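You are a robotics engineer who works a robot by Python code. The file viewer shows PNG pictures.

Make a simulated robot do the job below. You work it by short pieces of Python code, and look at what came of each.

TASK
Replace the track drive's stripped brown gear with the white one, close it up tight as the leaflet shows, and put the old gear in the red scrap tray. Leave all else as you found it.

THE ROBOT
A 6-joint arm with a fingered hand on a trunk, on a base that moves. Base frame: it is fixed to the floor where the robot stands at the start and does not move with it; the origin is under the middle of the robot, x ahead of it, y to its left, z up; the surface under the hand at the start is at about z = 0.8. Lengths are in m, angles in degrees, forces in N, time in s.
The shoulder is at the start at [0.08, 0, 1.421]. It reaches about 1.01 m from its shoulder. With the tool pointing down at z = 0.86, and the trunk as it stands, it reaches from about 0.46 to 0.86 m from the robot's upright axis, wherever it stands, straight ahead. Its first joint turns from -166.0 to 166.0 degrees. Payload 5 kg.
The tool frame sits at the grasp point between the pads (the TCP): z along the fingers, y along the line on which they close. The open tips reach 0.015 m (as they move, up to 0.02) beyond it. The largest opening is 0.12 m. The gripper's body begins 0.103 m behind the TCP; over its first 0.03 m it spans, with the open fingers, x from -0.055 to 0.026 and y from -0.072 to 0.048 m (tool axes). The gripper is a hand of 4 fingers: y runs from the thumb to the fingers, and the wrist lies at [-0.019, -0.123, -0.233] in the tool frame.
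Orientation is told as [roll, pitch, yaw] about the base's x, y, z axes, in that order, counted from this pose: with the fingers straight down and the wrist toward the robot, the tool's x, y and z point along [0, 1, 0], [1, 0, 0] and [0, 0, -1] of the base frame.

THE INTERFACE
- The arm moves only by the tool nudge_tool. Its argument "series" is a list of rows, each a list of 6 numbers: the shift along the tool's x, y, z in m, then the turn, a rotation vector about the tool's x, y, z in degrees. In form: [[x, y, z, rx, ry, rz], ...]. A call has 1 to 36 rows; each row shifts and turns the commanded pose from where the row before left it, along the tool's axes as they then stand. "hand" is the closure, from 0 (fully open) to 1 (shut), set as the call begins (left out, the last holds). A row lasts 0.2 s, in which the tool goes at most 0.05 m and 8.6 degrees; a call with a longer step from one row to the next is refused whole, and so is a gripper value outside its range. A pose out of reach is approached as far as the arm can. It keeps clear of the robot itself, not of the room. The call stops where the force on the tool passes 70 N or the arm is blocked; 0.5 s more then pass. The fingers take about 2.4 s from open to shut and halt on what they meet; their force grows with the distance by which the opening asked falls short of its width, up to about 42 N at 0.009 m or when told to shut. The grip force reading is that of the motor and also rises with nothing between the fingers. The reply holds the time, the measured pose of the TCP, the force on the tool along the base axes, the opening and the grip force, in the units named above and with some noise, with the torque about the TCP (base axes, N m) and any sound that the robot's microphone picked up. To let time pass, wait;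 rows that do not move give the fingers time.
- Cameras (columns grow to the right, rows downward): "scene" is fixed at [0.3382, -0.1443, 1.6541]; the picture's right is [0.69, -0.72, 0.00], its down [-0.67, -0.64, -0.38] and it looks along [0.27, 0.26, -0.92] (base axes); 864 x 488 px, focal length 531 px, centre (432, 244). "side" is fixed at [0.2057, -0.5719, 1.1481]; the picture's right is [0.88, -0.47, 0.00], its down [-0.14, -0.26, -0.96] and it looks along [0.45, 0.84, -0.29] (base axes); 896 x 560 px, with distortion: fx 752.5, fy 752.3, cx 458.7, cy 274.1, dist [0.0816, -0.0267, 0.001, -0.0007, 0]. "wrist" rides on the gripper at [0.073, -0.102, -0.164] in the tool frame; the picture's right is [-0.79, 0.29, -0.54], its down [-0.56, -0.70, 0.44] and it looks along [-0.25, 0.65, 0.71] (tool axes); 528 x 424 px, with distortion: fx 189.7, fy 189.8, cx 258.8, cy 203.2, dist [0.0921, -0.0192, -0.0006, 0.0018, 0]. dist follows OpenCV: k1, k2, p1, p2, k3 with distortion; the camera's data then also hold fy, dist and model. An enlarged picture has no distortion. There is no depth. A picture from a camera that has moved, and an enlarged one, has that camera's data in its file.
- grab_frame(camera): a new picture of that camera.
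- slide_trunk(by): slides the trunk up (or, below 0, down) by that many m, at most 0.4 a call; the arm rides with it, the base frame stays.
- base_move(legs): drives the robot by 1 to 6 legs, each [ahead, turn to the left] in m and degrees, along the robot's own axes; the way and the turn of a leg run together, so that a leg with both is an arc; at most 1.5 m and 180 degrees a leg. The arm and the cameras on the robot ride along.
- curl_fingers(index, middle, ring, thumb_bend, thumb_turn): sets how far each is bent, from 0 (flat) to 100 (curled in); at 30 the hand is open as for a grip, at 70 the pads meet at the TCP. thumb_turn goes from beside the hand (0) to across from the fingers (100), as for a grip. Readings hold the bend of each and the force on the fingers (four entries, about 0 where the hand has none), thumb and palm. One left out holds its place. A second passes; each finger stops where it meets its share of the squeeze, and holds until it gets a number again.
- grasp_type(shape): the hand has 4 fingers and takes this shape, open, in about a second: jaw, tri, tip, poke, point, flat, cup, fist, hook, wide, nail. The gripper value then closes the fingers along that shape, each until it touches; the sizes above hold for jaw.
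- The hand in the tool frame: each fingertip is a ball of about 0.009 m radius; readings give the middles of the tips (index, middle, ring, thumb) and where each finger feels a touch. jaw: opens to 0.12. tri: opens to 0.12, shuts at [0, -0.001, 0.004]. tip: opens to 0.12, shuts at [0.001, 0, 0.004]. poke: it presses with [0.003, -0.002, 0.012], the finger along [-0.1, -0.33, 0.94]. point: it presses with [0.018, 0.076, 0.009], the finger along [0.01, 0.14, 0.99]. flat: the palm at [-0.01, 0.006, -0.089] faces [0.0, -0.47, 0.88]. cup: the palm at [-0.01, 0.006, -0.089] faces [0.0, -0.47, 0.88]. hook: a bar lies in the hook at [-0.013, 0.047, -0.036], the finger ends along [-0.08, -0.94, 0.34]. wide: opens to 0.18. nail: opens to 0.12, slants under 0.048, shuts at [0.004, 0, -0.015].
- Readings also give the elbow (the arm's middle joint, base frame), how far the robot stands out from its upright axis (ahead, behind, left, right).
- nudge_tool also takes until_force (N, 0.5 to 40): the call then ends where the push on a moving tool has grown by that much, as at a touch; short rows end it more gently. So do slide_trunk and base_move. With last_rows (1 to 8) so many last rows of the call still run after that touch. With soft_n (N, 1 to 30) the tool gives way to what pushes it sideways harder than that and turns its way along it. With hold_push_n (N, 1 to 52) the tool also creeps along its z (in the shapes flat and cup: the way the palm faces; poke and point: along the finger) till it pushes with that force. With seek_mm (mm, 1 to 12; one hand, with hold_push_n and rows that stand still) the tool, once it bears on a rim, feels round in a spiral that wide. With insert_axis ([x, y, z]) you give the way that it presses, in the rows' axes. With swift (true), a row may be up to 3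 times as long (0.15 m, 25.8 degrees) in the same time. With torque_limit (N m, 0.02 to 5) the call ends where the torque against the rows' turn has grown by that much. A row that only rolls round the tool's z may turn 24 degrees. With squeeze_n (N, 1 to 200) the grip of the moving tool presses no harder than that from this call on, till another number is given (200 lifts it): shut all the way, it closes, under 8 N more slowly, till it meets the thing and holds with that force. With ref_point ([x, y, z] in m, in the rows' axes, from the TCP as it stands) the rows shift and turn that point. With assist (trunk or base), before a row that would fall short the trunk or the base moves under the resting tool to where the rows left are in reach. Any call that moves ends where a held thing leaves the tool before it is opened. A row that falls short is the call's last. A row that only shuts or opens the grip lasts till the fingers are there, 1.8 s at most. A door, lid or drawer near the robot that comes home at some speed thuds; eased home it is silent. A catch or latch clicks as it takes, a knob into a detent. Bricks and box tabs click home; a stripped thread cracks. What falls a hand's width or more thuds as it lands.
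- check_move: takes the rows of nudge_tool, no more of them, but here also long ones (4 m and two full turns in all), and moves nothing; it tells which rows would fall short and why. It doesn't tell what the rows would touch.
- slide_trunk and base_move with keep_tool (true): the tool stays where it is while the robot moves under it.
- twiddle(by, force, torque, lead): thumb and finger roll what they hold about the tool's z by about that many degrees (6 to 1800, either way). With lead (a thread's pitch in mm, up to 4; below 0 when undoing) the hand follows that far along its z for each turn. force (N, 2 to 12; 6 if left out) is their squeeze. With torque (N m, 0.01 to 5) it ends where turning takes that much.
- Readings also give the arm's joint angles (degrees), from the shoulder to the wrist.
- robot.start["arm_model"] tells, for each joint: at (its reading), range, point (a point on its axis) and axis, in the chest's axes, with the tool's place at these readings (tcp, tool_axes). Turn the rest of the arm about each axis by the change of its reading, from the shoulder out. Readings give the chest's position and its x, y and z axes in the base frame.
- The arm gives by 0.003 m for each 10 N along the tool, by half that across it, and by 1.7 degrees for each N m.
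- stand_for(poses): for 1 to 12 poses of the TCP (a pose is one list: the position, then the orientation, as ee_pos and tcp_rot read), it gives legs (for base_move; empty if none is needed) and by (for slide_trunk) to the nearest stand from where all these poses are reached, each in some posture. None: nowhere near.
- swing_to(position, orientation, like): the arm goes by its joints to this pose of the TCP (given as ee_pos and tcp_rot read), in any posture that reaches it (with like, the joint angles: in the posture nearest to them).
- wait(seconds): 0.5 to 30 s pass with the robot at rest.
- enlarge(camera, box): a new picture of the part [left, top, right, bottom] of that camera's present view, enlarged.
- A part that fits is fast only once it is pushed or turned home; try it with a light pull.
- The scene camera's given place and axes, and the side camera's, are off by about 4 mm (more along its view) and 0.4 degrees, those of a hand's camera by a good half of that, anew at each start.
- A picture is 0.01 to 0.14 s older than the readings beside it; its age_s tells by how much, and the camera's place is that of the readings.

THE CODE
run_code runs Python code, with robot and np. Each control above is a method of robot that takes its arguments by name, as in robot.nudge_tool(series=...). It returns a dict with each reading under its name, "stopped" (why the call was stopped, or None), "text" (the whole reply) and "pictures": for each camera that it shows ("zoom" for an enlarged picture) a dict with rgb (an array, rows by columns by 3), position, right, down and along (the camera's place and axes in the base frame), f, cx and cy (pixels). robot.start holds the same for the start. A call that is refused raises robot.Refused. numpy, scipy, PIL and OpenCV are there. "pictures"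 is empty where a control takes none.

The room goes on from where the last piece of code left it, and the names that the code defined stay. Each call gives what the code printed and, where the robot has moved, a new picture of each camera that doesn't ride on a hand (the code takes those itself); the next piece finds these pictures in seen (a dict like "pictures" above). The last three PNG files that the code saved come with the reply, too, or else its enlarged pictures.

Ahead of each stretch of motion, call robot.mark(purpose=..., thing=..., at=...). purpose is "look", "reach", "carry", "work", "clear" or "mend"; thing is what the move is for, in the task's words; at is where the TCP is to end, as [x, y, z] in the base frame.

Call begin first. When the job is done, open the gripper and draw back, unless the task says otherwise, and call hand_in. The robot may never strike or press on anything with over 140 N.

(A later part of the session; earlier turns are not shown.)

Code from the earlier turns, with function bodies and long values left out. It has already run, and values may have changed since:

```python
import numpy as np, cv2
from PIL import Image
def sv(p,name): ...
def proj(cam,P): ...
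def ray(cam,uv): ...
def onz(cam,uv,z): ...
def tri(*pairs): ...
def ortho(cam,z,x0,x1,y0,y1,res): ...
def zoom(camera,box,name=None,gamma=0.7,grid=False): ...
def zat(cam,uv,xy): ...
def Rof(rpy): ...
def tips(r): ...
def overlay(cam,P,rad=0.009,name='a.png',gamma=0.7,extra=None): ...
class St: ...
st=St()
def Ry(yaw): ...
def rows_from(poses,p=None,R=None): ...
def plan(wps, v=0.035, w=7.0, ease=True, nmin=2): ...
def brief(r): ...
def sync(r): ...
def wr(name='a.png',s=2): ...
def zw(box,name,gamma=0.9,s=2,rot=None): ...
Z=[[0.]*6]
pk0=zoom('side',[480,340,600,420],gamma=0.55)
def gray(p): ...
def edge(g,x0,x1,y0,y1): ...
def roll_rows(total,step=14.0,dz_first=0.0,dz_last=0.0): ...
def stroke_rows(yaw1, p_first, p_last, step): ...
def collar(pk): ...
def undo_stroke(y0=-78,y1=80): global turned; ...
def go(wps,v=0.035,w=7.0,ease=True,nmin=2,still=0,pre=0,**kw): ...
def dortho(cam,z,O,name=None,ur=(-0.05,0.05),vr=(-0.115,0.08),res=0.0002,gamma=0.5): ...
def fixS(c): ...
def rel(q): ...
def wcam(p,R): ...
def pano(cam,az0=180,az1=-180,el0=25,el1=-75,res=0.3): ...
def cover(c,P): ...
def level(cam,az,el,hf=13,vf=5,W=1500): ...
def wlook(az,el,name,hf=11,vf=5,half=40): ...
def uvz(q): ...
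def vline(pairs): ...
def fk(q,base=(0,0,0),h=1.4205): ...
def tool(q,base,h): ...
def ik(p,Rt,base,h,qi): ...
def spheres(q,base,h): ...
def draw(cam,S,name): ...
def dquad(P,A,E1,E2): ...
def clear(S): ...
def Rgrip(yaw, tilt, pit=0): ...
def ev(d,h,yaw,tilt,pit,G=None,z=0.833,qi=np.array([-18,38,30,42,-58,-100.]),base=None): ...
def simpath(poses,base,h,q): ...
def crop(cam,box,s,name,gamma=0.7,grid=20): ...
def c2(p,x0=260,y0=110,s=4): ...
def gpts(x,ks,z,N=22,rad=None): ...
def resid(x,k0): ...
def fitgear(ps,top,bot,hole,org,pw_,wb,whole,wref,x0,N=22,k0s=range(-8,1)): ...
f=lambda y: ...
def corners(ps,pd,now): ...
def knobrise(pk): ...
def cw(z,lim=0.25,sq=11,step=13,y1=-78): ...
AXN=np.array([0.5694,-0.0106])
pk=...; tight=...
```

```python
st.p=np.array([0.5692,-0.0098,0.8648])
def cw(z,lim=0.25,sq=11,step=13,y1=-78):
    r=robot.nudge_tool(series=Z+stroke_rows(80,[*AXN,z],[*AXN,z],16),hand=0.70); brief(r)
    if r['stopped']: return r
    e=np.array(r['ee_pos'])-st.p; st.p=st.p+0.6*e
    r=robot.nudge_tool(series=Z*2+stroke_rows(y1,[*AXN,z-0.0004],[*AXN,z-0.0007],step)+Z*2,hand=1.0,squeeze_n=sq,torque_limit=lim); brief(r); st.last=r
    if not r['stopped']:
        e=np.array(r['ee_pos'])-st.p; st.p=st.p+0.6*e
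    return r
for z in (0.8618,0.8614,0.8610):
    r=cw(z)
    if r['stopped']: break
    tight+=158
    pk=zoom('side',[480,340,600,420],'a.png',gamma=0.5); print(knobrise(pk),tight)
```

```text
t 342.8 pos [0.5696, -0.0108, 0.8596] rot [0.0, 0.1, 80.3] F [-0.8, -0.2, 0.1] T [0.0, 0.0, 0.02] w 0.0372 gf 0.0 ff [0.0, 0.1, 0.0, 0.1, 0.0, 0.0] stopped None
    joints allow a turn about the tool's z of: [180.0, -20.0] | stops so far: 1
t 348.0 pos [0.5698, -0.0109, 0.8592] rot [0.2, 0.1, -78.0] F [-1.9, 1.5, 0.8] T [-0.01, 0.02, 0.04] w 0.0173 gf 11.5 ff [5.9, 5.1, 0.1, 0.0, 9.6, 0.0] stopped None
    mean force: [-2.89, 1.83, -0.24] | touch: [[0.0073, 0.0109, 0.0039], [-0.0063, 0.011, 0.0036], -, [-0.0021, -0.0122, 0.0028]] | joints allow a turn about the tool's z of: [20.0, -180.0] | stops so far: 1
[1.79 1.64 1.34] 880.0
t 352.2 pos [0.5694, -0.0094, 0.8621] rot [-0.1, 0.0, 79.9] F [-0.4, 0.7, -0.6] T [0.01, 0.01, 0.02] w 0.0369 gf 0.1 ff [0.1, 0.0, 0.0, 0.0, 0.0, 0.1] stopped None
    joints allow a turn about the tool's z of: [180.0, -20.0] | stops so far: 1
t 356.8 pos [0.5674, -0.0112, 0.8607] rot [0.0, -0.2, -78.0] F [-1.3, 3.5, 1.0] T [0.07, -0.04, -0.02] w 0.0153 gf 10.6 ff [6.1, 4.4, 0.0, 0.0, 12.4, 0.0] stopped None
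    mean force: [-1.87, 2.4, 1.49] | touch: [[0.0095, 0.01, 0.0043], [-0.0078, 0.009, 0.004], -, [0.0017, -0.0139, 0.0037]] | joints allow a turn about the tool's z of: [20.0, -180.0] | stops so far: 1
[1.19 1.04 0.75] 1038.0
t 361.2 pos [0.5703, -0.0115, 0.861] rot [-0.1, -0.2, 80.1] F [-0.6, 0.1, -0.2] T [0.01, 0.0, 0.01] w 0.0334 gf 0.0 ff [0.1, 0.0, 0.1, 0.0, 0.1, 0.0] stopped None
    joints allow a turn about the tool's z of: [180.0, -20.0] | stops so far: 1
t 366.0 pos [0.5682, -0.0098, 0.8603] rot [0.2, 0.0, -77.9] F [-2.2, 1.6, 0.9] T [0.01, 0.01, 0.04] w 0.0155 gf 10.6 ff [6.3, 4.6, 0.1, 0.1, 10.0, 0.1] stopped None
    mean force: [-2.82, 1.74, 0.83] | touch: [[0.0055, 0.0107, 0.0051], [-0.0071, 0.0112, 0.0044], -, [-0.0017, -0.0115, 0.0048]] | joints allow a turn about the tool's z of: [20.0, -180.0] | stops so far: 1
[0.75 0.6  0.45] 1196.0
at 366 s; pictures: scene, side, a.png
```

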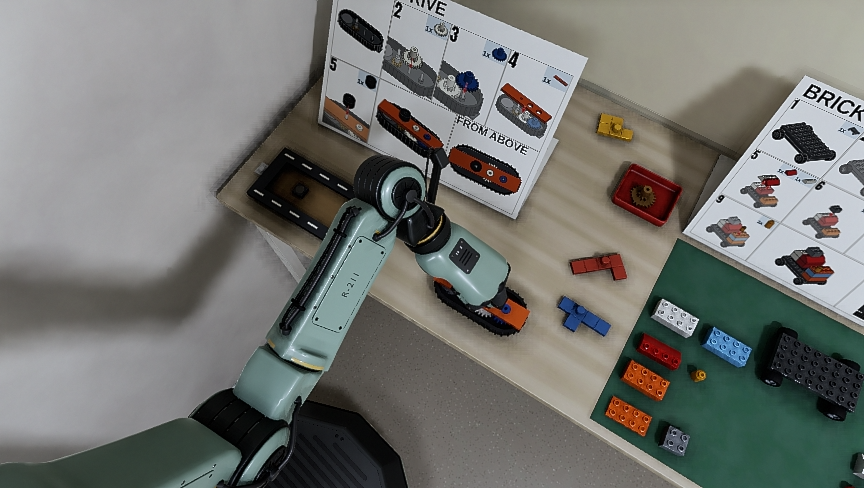

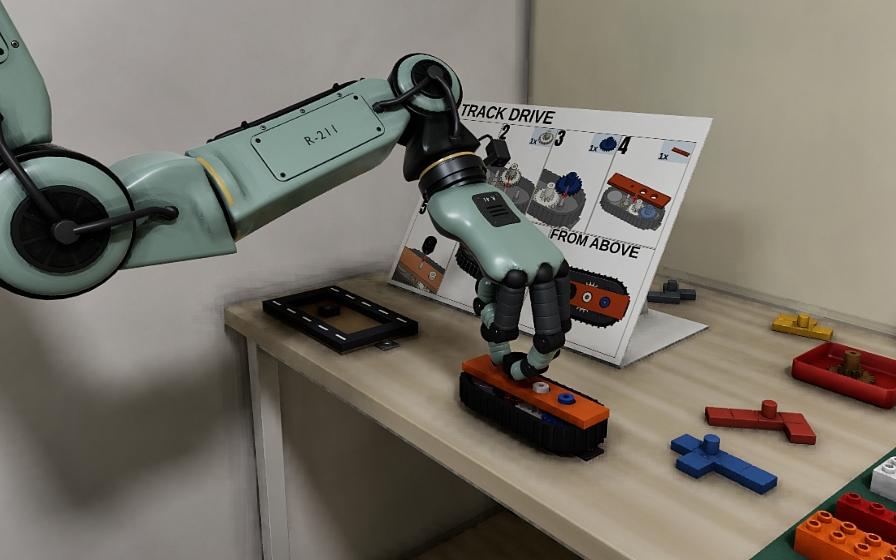

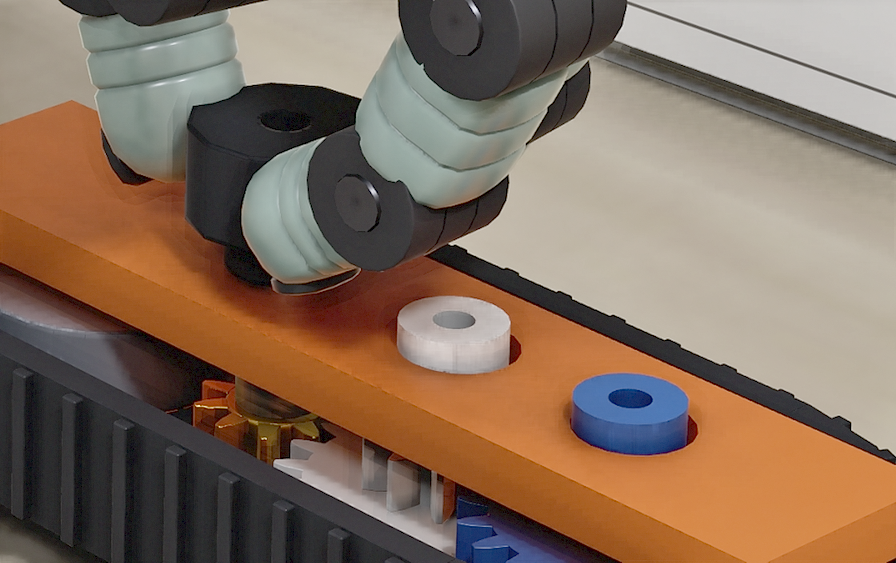

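```python
AXN=np.array([0.5690,-0.0103])
r=cw(0.8604,lim=0.2,step=11)
if not r['stopped']: tight+=158
pk=zoom('side',[480,340,600,420],'a.png',gamma=0.5); print(knobrise(pk),tight)
Image.fromarray((255*(pk0['rgb']/255.)**0.5).astype(np.uint8)).save('b.png')
```

```text
t 370.4 pos [0.57, -0.0109, 0.8598] rot [0.1, 0.2, 80.1] F [0.6, -0.3, -0.2] T [0.0, 0.03, -0.02] w 0.0364 gf 0.0 ff [0.0, 0.0, 0.1, 0.0, 0.1, 0.0] stopped None
    joints allow a turn about the tool's z of: [180.0, -20.0] | stops so far: 1
t 375.4 pos [0.5683, -0.011, 0.8599] rot [0.2, 0.1, -77.8] F [-1.7, -0.9, 0.1] T [-0.02, -0.03, 0.05] w 0.0174 gf 11.3 ff [6.4, 5.5, 0.1, 0.0, 8.9, 0.0] stopped None
    mean force: [-2.42, -0.77, -0.14] | touch: [[0.008, 0.0096, 0.0052], [-0.0079, 0.0109, 0.004], -, [-0.0017, -0.0126, 0.0031]] | joints allow a turn about the tool's z of: [20.0, -180.0] | stops so far: 1
[0.3 0.3 0.3] 1354.0
at 375 s; pictures: scene, side, a.png, b.png
```

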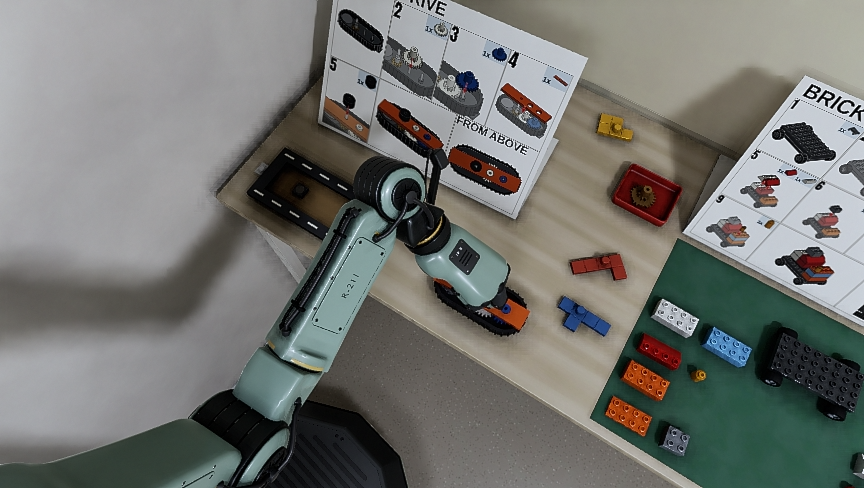

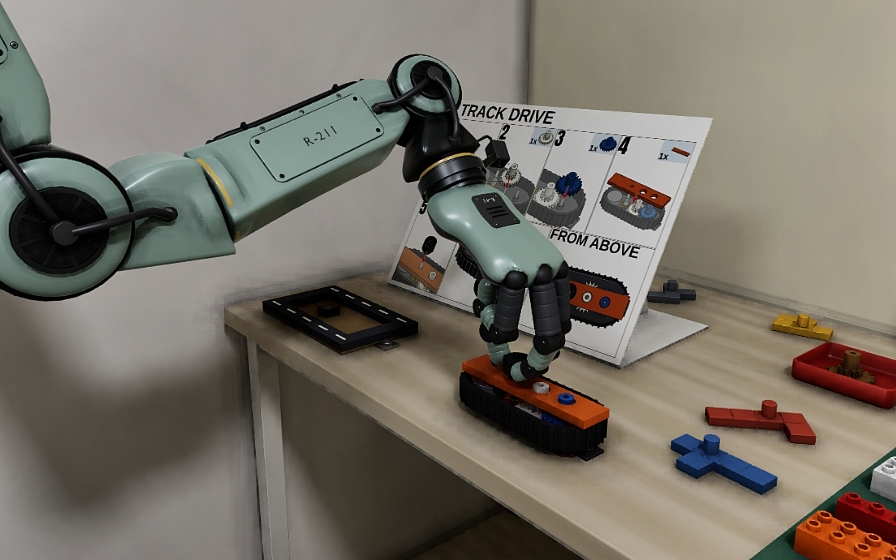

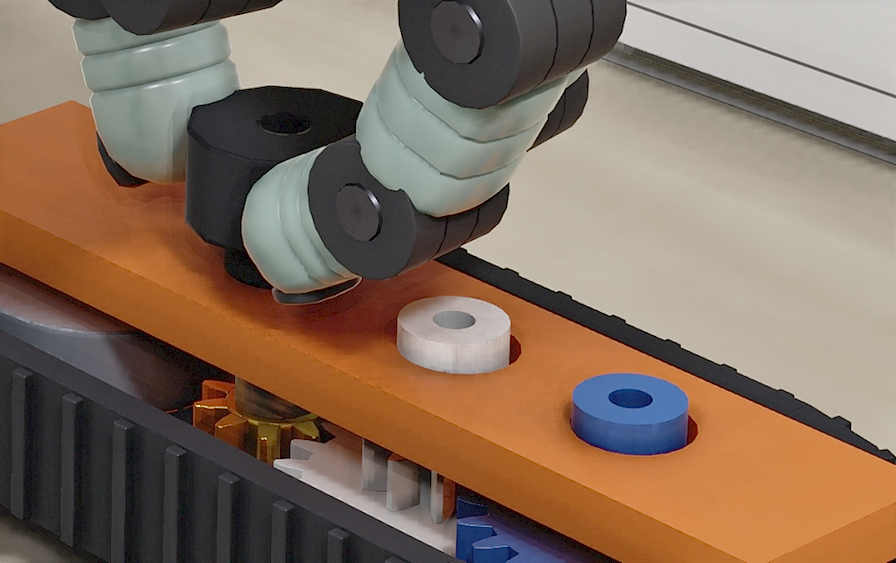

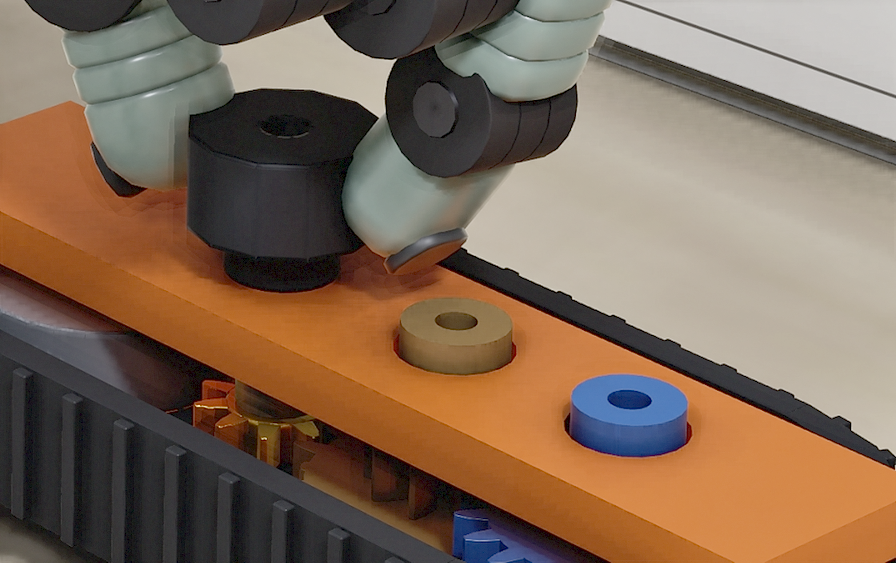

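```python
AXN=np.array([0.5688,-0.0104]); z=0.8600
r=robot.nudge_tool(series=Z+stroke_rows(80,[*AXN,z],[*AXN,z],16),hand=0.70); brief(r)
steps=[3.5,7.5]+[10]*5+[6]+[3.8]*24
rows=Z*3+[[0,0,0,0,0,s] for s in steps]
print(len(rows),sum(steps))
# sign check: a clockwise stroke seen from above is a positive roll about the tool's z (which points down)
Rz=st.R; print(Rz[:,2])
r=robot.nudge_tool(series=rows,hand=1.0,squeeze_n=16,torque_limit=0.2); brief(r); st.last=r
sync(r); st.yaw=r['tcp_rot'][2]
pk=zoom('side',[480,340,600,420],'a.png',gamma=0.5); print(knobrise(pk),tight+80-st.yaw)
```

```text
t 379.7 pos [0.5698, -0.01, 0.8602] rot [-0.3, -0.1, 80.2] F [0.2, 1.0, 0.7] T [-0.01, -0.02, 0.05] w 0.0356 gf 0.0 ff [0.0, 0.0, 0.0, 0.0, 0.1, 0.0] stopped None
    joints allow a turn about the tool's z of: [180.0, -20.0] | stops so far: 1
35 158.2
[ 0.  0. -1.]
t 387.7 pos [0.5681, -0.0103, 0.8591] rot [0.1, -0.1, -77.9] F [-1.8, 1.0, 0.1] T [-0.05, -0.01, 0.09] w 0.0152 gf 15.8 ff [8.6, 7.5, 0.1, 0.0, 16.0, 0.0] stopped None
    touch: [[0.0075, 0.0121, 0.0049], [-0.0091, 0.0091, 0.0038], -, [0.0009, -0.0127, 0.0026]] | joints allow a turn about the tool's z of: [20.0, -180.0] | stops so far: 1
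[0. 0. 0.] 1511.9
at 388 s; pictures: scene, side, a.png
```

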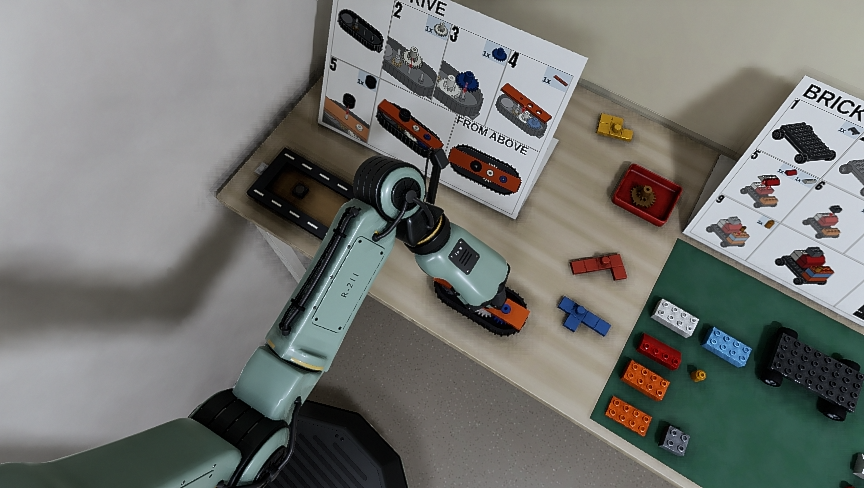

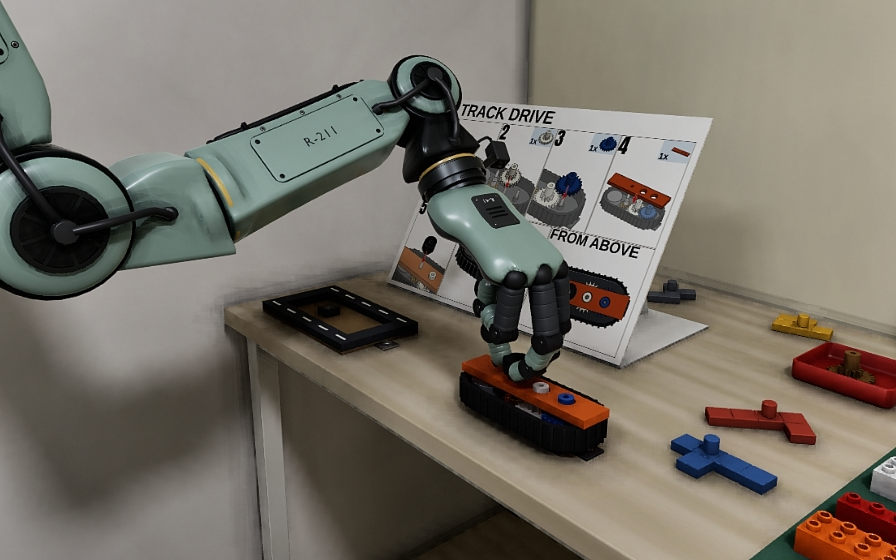

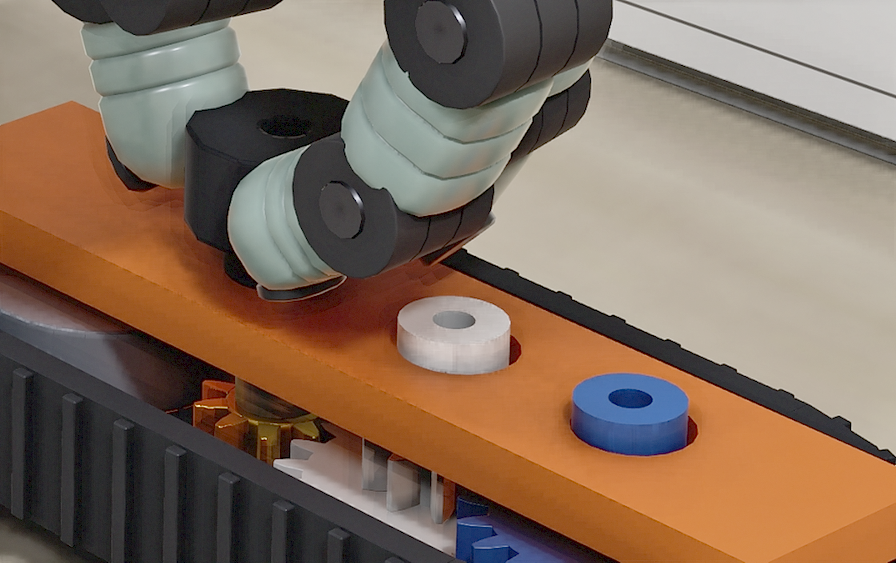

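```python
T=[]
for i in range(12):
    g=robot.grab_frame(camera='wrist')
    if 'wrist_torque' in g: T.append(g['wrist_torque'])
print(g.keys()); print(np.mean(T,0) if T else None, np.std(T,0) if T else None)
def hole(pk):
    R=pk['rgb'].astype(float).mean(2)
    from scipy import ndimage as ni
    # top outline of the knob against the orange cover
    O=pk['rgb'].astype(float); g=(O[...,0]-O[...,2])
    out=[]
    for x in (255,265,275,285,295):
        c=g[70:120,x-3:x+4].mean(1); hi=c[:8].mean(); lo=c[-12:].mean(); 
        out.append(70+np.clip((c-lo)/(hi-lo),0,1).sum())
    return np.round(out,2)
print(hole(pk0),hole(pk))
a=np.hstack([pk0['rgb'][70:310,170:400],pk['rgb'][70:310,170:400]])
Image.fromarray((255*(a/255.)**0.4).astype(np.uint8)).resize((1380,720),Image.BICUBIC).save('b.png')
```

```text
dict_keys(['stopped', 'text', 'taken', 'pictures'])
None None
[89.27 88.46 88.82 89.17 89.5 ] [90.43 89.77 88.79 88.49 89.44]
at 388 s; pictures: b.png
```

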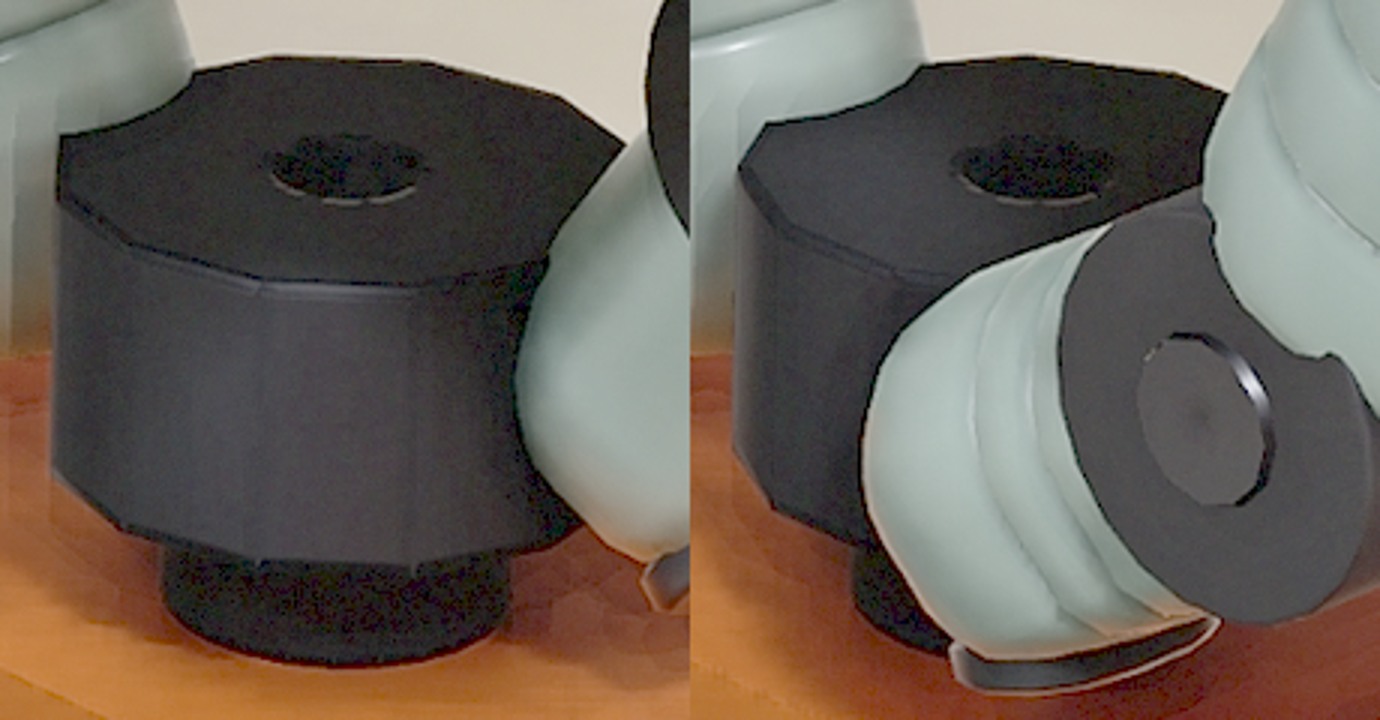

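```python
st.p=np.array([0.5685,-0.0104,0.8595]); st.R=Ry(-78); st.yaw=-78
r=robot.nudge_tool(series=Z+stroke_rows(0,[*AXN,0.8598],[*AXN,0.8598],16),hand=0.70); brief(r)
pk1=zoom('side',[480,340,600,420],'c.png',gamma=0.5)
rows=Z*2+[[0,0,0,0,0,2.2]]*33
r=robot.nudge_tool(series=rows,hand=1.0,squeeze_n=16,torque_limit=0.2); brief(r); st.last=r
sync(r); st.yaw=r['tcp_rot'][2]
pk=zoom('side',[480,340,600,420],'a.png',gamma=0.5); print(knobrise(pk))
a=np.hstack([q['rgb'][70:310,170:400] for q in (pk0,pk1,pk)])
Image.fromarray((255*(a/255.)**0.4).astype(np.uint8)).resize((1725,600),Image.BICUBIC).save('b.png')
```

```text
t 390.9 pos [0.5693, -0.0109, 0.8625] rot [-0.3, -0.1, 0.4] F [-0.4, 0.0, -0.3] T [0.02, 0.03, -0.01] w 0.0362 gf 0.2 ff [0.1, 0.1, 0.0, 0.1, 0.0, 0.1] stopped None
    joints allow a turn about the tool's z of: [100.0, -100.0] | stops so far: 1
t 399.2 pos [0.5701, -0.0103, 0.8594] rot [0.2, -0.1, -51.0] F [1.0, 0.1, -0.3] T [0.02, -0.02, 0.21] w 0.018 gf 16.1 ff [13.1, 7.7, 0.0, 0.0, 13.6, 0.1] stopped stopped in row 27: the torque grew by the amount asked; the commanded pose is now the measured one
    touch: [[0.0072, 0.0096, 0.0044], [-0.0057, 0.011, 0.0044], -, [0.0005, -0.013, 0.0029]] | joints allow a turn about the tool's z of: [40.0, -150.0] | stops so far: 1 | stopped in row 27: the torque grew by the amount asked; the commanded pose is now the measured one
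[0. 0. 0.]
at 399 s; pictures: scene, side, c.png, a.png, b.png
```

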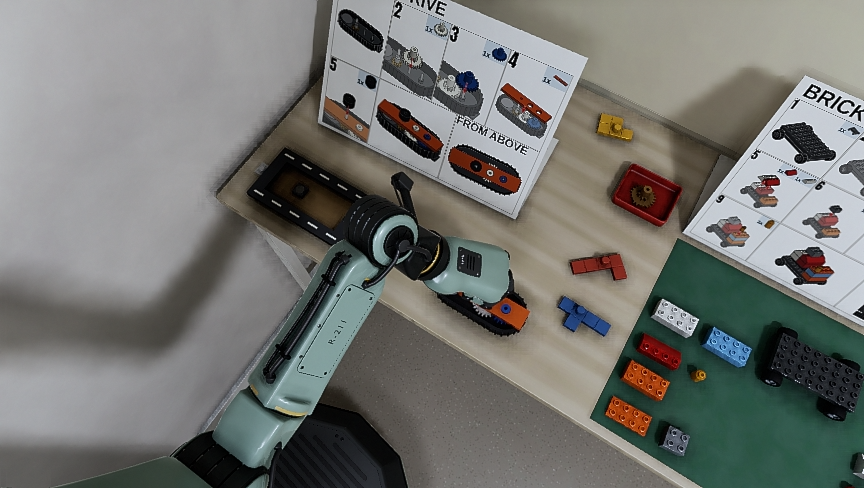

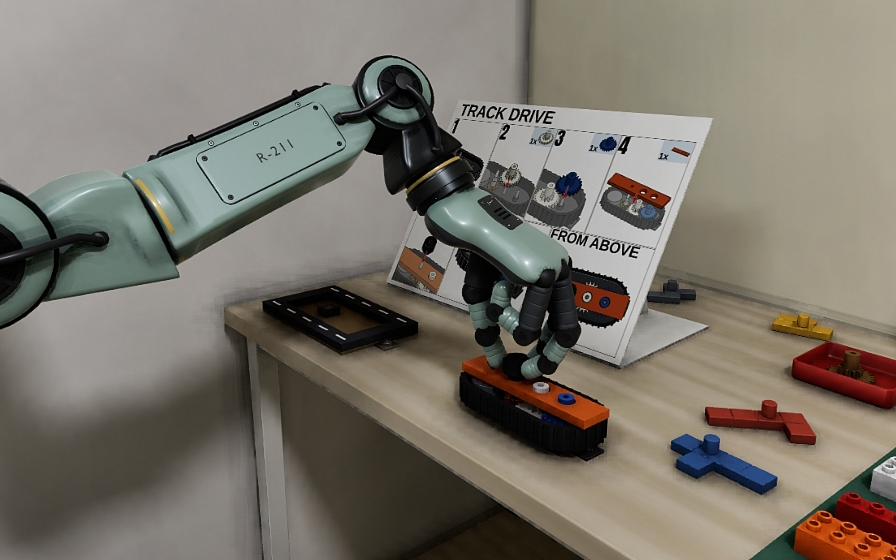

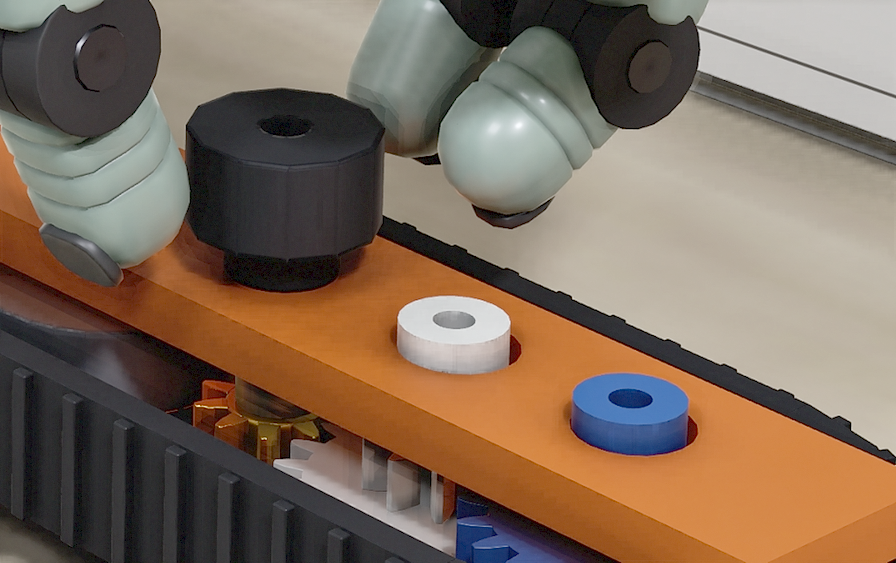

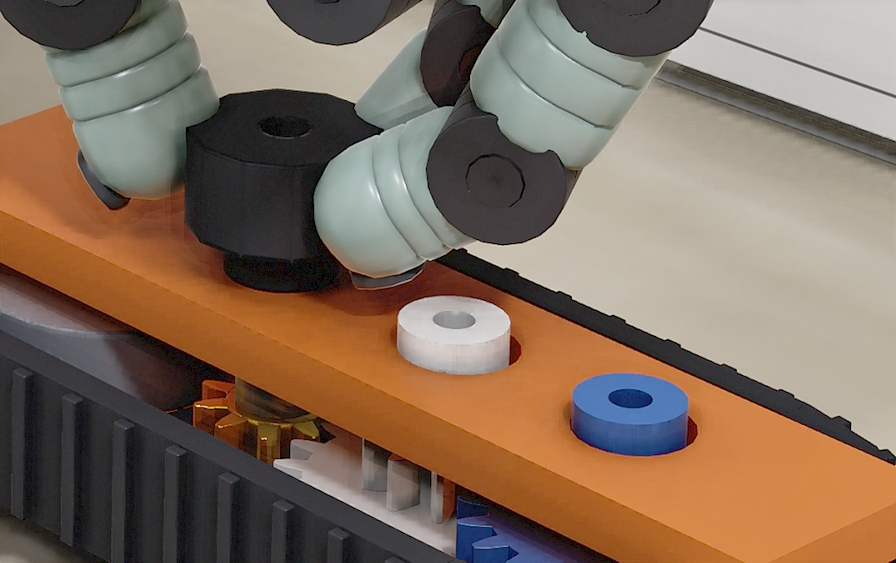

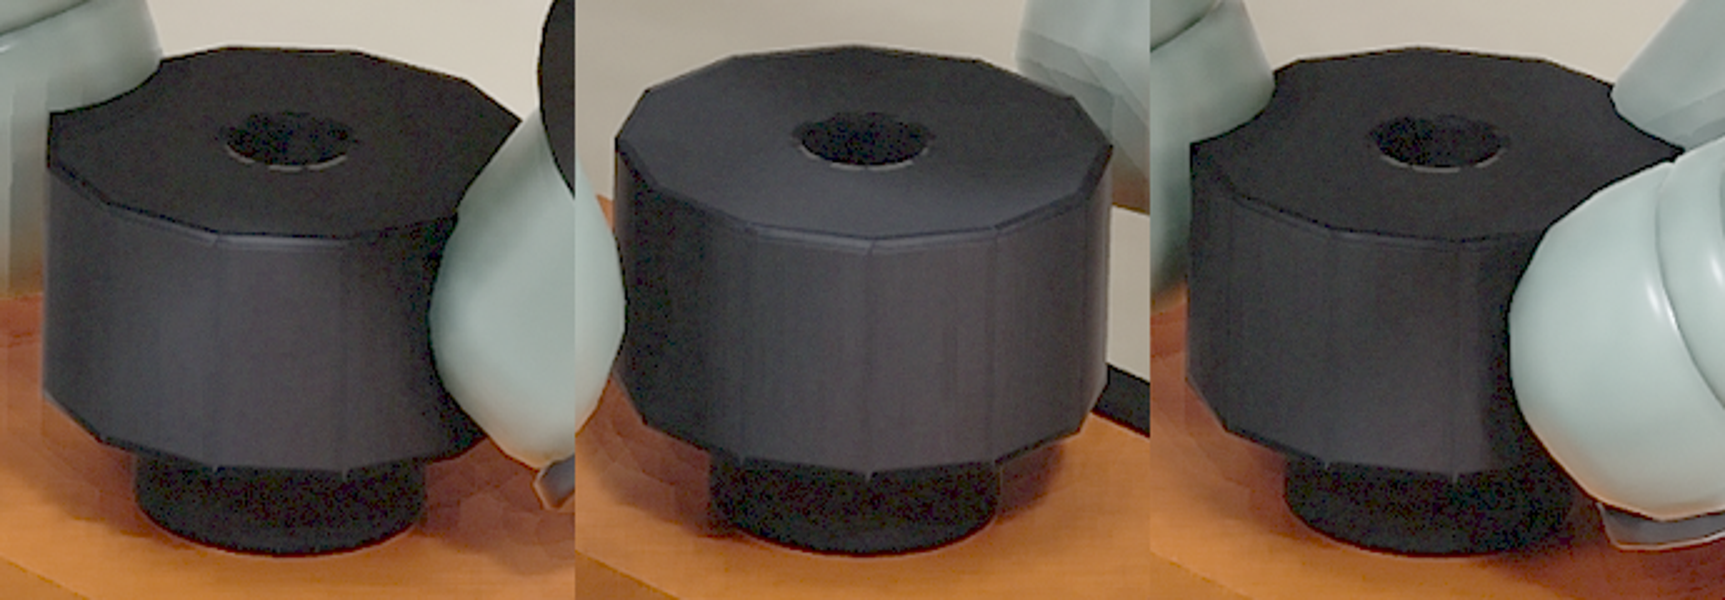

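```python
def edge(pk):
    O=pk['rgb'].astype(float); g=O[...,0]
    out=[]
    for x in range(250,315,8):
        c=g[275:305,x-3:x+4].mean(1); 
        i=np.argmax(np.diff(c)); w=np.diff(c)[max(i-3,0):i+4].clip(0); out.append(275+max(i-3,0)+(w*np.arange(len(w))).sum()/w.sum())
    return np.round(out,2)
for q in (pk0,pk1,pk): print(edge(q), edge(q).mean())
for i in range(3):
    q=zoom('side',[480,340,600,420]); print(edge(q).mean())
p=zoom('scene',[315,50,465,170],'a.png',gamma=0.8)
p=zoom('scene',[430,105,545,215],'c.png',gamma=0.8)
```

```text
[287.45 288.93 290.61 291.47 292.2  291.97 291.54 290.4  288.85] 290.38
[287.46 289.15 290.61 291.46 292.08 291.93 291.48 290.37 288.89] 290.38111111111107
[287.71 289.59 290.99 291.97 292.37 292.32 292.25 291.71 301.08] 292.2211111111111
292.21888888888884
292.23333333333335
292.19444444444446
at 399 s; pictures: a.png, c.png
```

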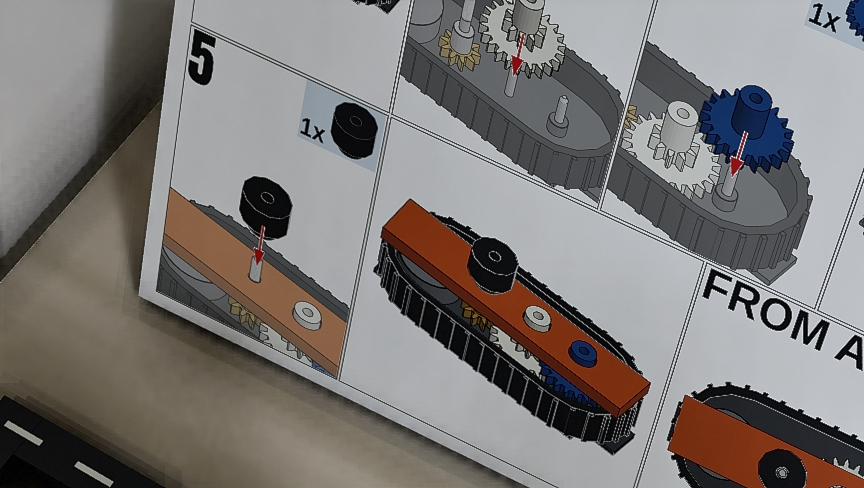

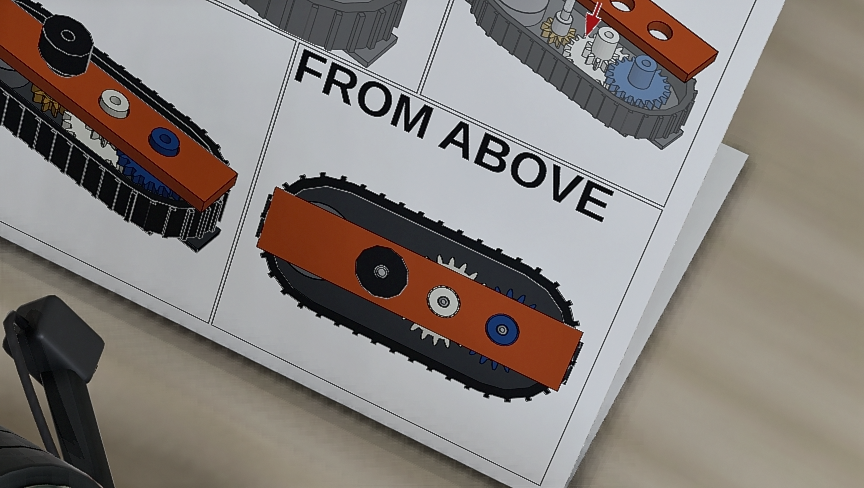

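```python
def rim(pk):
    O=pk['rgb'].astype(float).mean(2); out=[]
    for x in (272,278,284,290,296):
        c=O[128:144,x-3:x+4].mean(1)
        d=np.diff(c); i=np.argmax(d); lo=max(i-2,0); w=d[lo:i+3].clip(0)
        out.append(128+lo+(w*np.arange(len(w))).sum()/w.sum())
    return np.round(out,2)
def top(pk):
    O=pk['rgb'].astype(float)[...,1]; out=[]
    for x in range(240,335,4):
        c=O[80:108,x-1:x+3].mean(1); d=-np.diff(c); i=np.argmax(d); lo=max(i-3,0); w=d[lo:i+4].clip(0)
        out.append(80+lo+(w*np.arange(len(w))).sum()/w.sum())
    return np.array(out)
for q in (pk0,pk1,pk): print(rim(q), rim(q).mean().round(2), top(q).mean().round(2))
print(top(pk0).round(1)); print(top(pk1).round(1)); print(top(pk).round(1))
```

```text
[132.79 134.94 135.5  135.43 134.7 ] 134.67 89.22
[133.91 134.76 135.49 135.53 134.7 ] 134.88 89.34
[134.09 135.62 136.3  136.23 135.56] 135.56 90.04
[91.  90.3 89.4 88.7 88.  87.3 87.1 87.4 87.5 87.6 87.6 87.8 88.  88.4
 88.4 88.5 88.6 88.7 89.3 90.2 91.3 92.2 93.3 94.4]
[90.4 90.3 89.7 89.4 88.9 88.6 88.3 87.8 87.6 87.  86.8 87.  87.6 87.9
 88.5 88.9 89.4 90.  90.4 91.  91.4 91.8 92.3 93.1]
[91.4 91.  90.5 90.2 89.5 89.3 88.6 88.4 87.6 87.5 87.6 88.1 88.5 88.9
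 89.4 89.7 90.3 90.6 91.  91.4 91.7 92.1 93.  94.4]
at 399 s; pictures: none, as the robot has not moved
```

```python
robot.mark(purpose='work',thing='black knob: light pull to check that it holds',at=[0.570,-0.0103,0.861])
r=robot.nudge_tool(series=[[0,0,-0.0007,0,0,0]]*4,until_force=4); brief(r); sync(r)
pk2=zoom('side',[480,340,600,420]); print(knobrise(pk2), rim(pk2).mean())
ok=abs(rim(pk2).mean()-135.5)<1.5
if ok:
    robot.mark(purpose='clear',thing='black knob: let go and draw back',at=[0.50,0.02,0.99])
    p=st.p.copy()
    r=go([(p+[0,0,0.045],None),(np.array([0.50,0.02,0.99]),None)],v=0.022,pre=3,hand=0.0)
    pk3=zoom('side',[480,340,600,420],'a.png',gamma=0.5); print(knobrise(pk3), rim(pk3).mean(), top(pk3).mean())
    a=np.hstack([q['rgb'][70:310,170:400] for q in (pk0,pk,pk3)])
    Image.fromarray((255*(a/255.)**0.4).astype(np.uint8)).resize((1725,600),Image.BICUBIC).save('b.png')
```

```text
t 400.8 pos [0.5704, -0.0103, 0.8596] rot [0.0, -0.2, -51.0] F [-0.2, -0.4, 0.0] T [0.01, 0.03, 0.17] w 0.018 gf 16.4 ff [11.5, 8.2, 0.0, 0.1, 13.2, 0.1] stopped stopped in row 4: the force on the tool changed by as much as was asked; the commanded pose now lies on the row's line, as far along as the tool got
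    touch: [[0.007, 0.0081, 0.0034], [-0.0067, 0.0114, 0.0038], -, [0.0017, -0.0144, 0.0026]] | joints allow a turn about the tool's z of: [40.0, -150.0] | stops so far: 1 | stopped in row 4: the force on the tool changed by as much as was asked; the commanded pose now lies on the row's line, as far along as the tool got
[0. 0. 0.] 135.536
t 406.1 pos [0.4995, 0.0207, 0.9904] rot [0.2, -0.2, -51.2] F [-1.0, 0.3, -0.5] T [-0.01, 0.01, -0.02] w 0.1184 gf 0.0 ff [0.1, 0.0, 0.0, 0.0, 0.0, 0.0] stopped None
    joints allow a turn about the tool's z of: [0.0, -110.0] | stops so far: 1
    cmd [0.5  0.02 0.99] err mm [-0.5  0.7  0.4]
[0.15 0.   0.15] 134.868 89.34017875239626
at 406 s; pictures: scene, side, a.png, b.png
```

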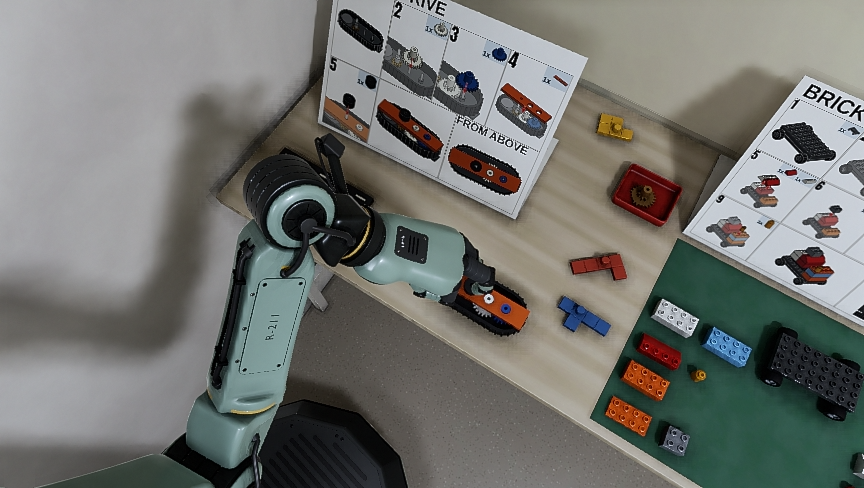

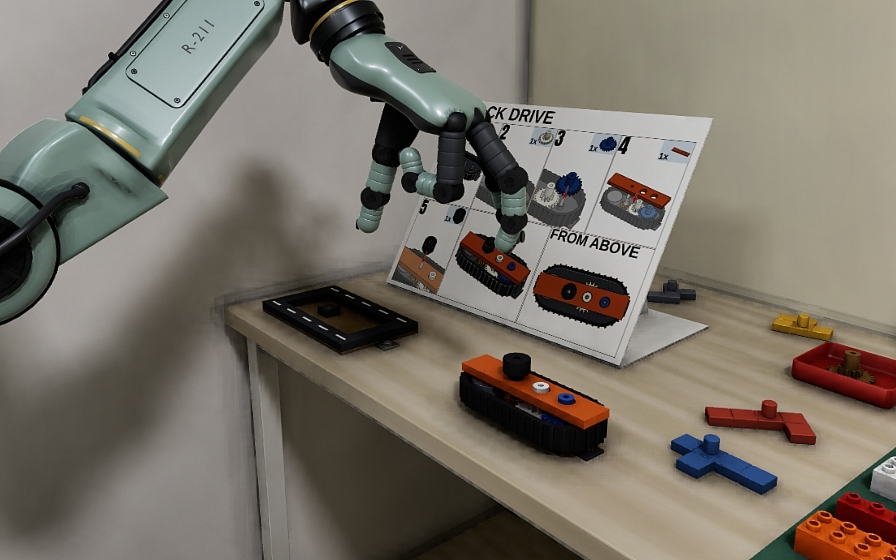

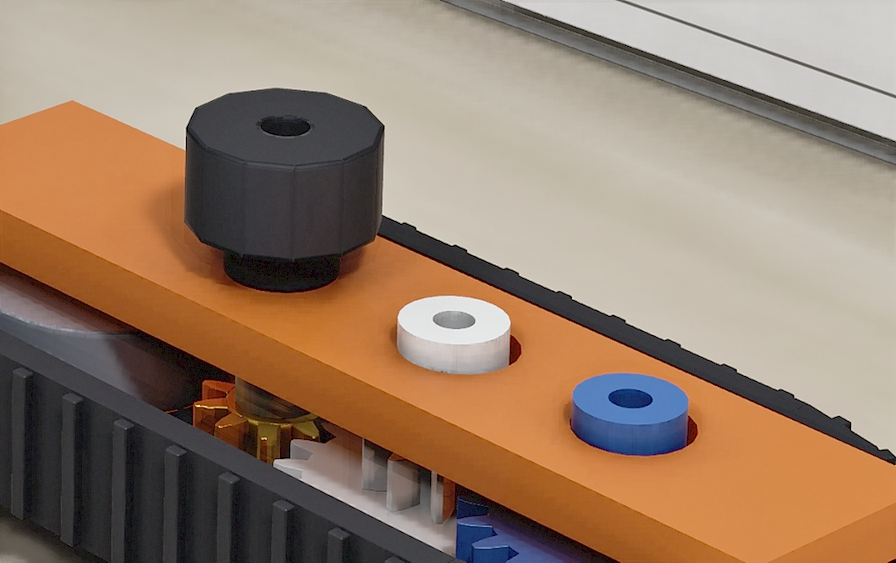

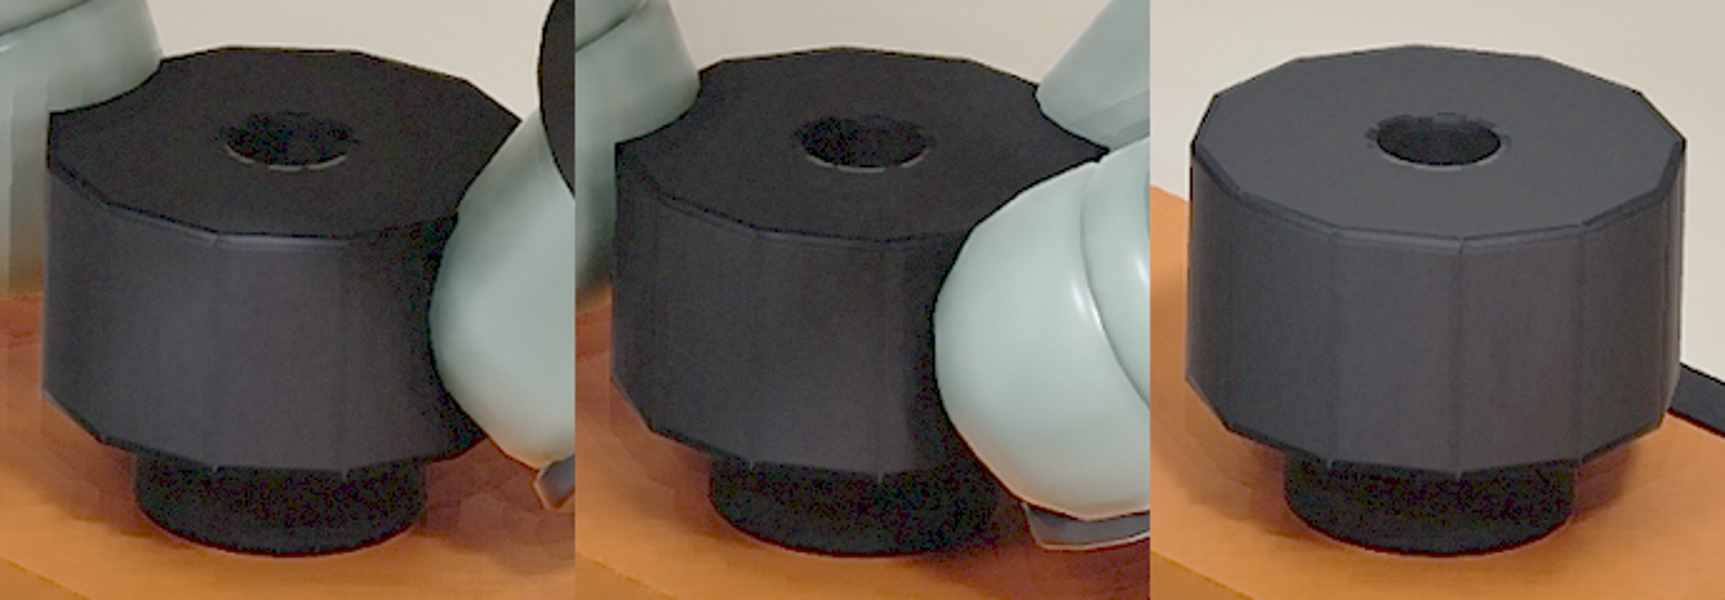

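```python
def yedge(pk,xs,y0,y1,ch=1,sgn=-1,lin=False):
    O=pk['rgb'].astype(float)[...,ch]
    if lin: O=255*(O/255)**2.2
    out=[]
    for x in xs:
        c=O[y0:y1,x-1:x+3].mean(1); d=sgn*np.diff(c); i=np.argmax(d); lo=max(i-3,0); w=d[lo:i+4].clip(0)
        out.append(y0+lo+(w*np.arange(len(w))).sum()/w.sum())
    return np.array(out)
for n,q in zip(('pk0','pk1','pk','pk2','pk3'),(pk0,pk1,pk,pk2,pk3)):
    print(n,'top',yedge(q,range(244,330,4),80,108).mean().round(2),'lin',yedge(q,range(244,330,4),80,108,lin=True).mean().round(2),
      'collar',yedge(q,range(256,300,4),280,300,0,1).mean().round(2),
      'blue',yedge(q,range(600,660,4),365,390,0,-1).mean().round(2),
      'cover far',yedge(q,range(720,800,4),375,450,0,1).mean().round(2),
      'levels',q['rgb'][72:80,270:300,1].mean().round(0),q['rgb'][96:104,270:300,1].mean().round(0))
print(q['rgb'].shape)
for q in (pk0,pk1,pk,pk3): print(q['rgb'][82:96,296:300,1].mean(1).round(0))
```

```text
pk0 top 88.9 lin 88.56 collar 291.14 blue 374.62 cover far 408.0 levels 134.0 4.0
pk1 top 89.12 lin 88.73 collar 291.12 blue 373.52 cover far 404.02 levels 96.0 4.0
pk top 89.78 lin 89.44 collar 291.55 blue 373.45 cover far 404.54 levels 117.0 5.0
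pk2 top 89.79 lin 89.45 collar 291.52 blue 373.45 cover far 404.55 levels 116.0 5.0
pk3 top 89.07 lin 88.77 collar 291.12 blue 373.52 cover far 404.12 levels 145.0 18.0
(563, 896, 3)
[134. 134. 134. 134. 132. 134. 154.  60.   0.   9.   3.   4.   4.   4.]
[ 95.  94.  94.  94.  92.  92. 109.  52.   8.  10.   2.   4.   4.   4.]
[118. 118. 118. 118. 118. 118. 120. 140.  52.   2.   8.   4.   6.   4.]
[146. 146. 146. 148. 148. 146. 172. 102.  22.  20.  17.  17.  18.  18.]
at 406 s; pictures: none, as the robot has not moved
```

```python
s0=robot.start['pictures']
for cam,n in (('scene','a.png'),('side','b.png')):
    now=robot.grab_frame(camera=cam)['pictures'][cam]['rgb']
    Image.fromarray(np.vstack([s0[cam]['rgb'],now])).save(n)
p=zoom('scene',[590,150,710,240],'c.png',gamma=0.8)
```

```text
at 406 s; pictures: a.png, b.png, c.png
```

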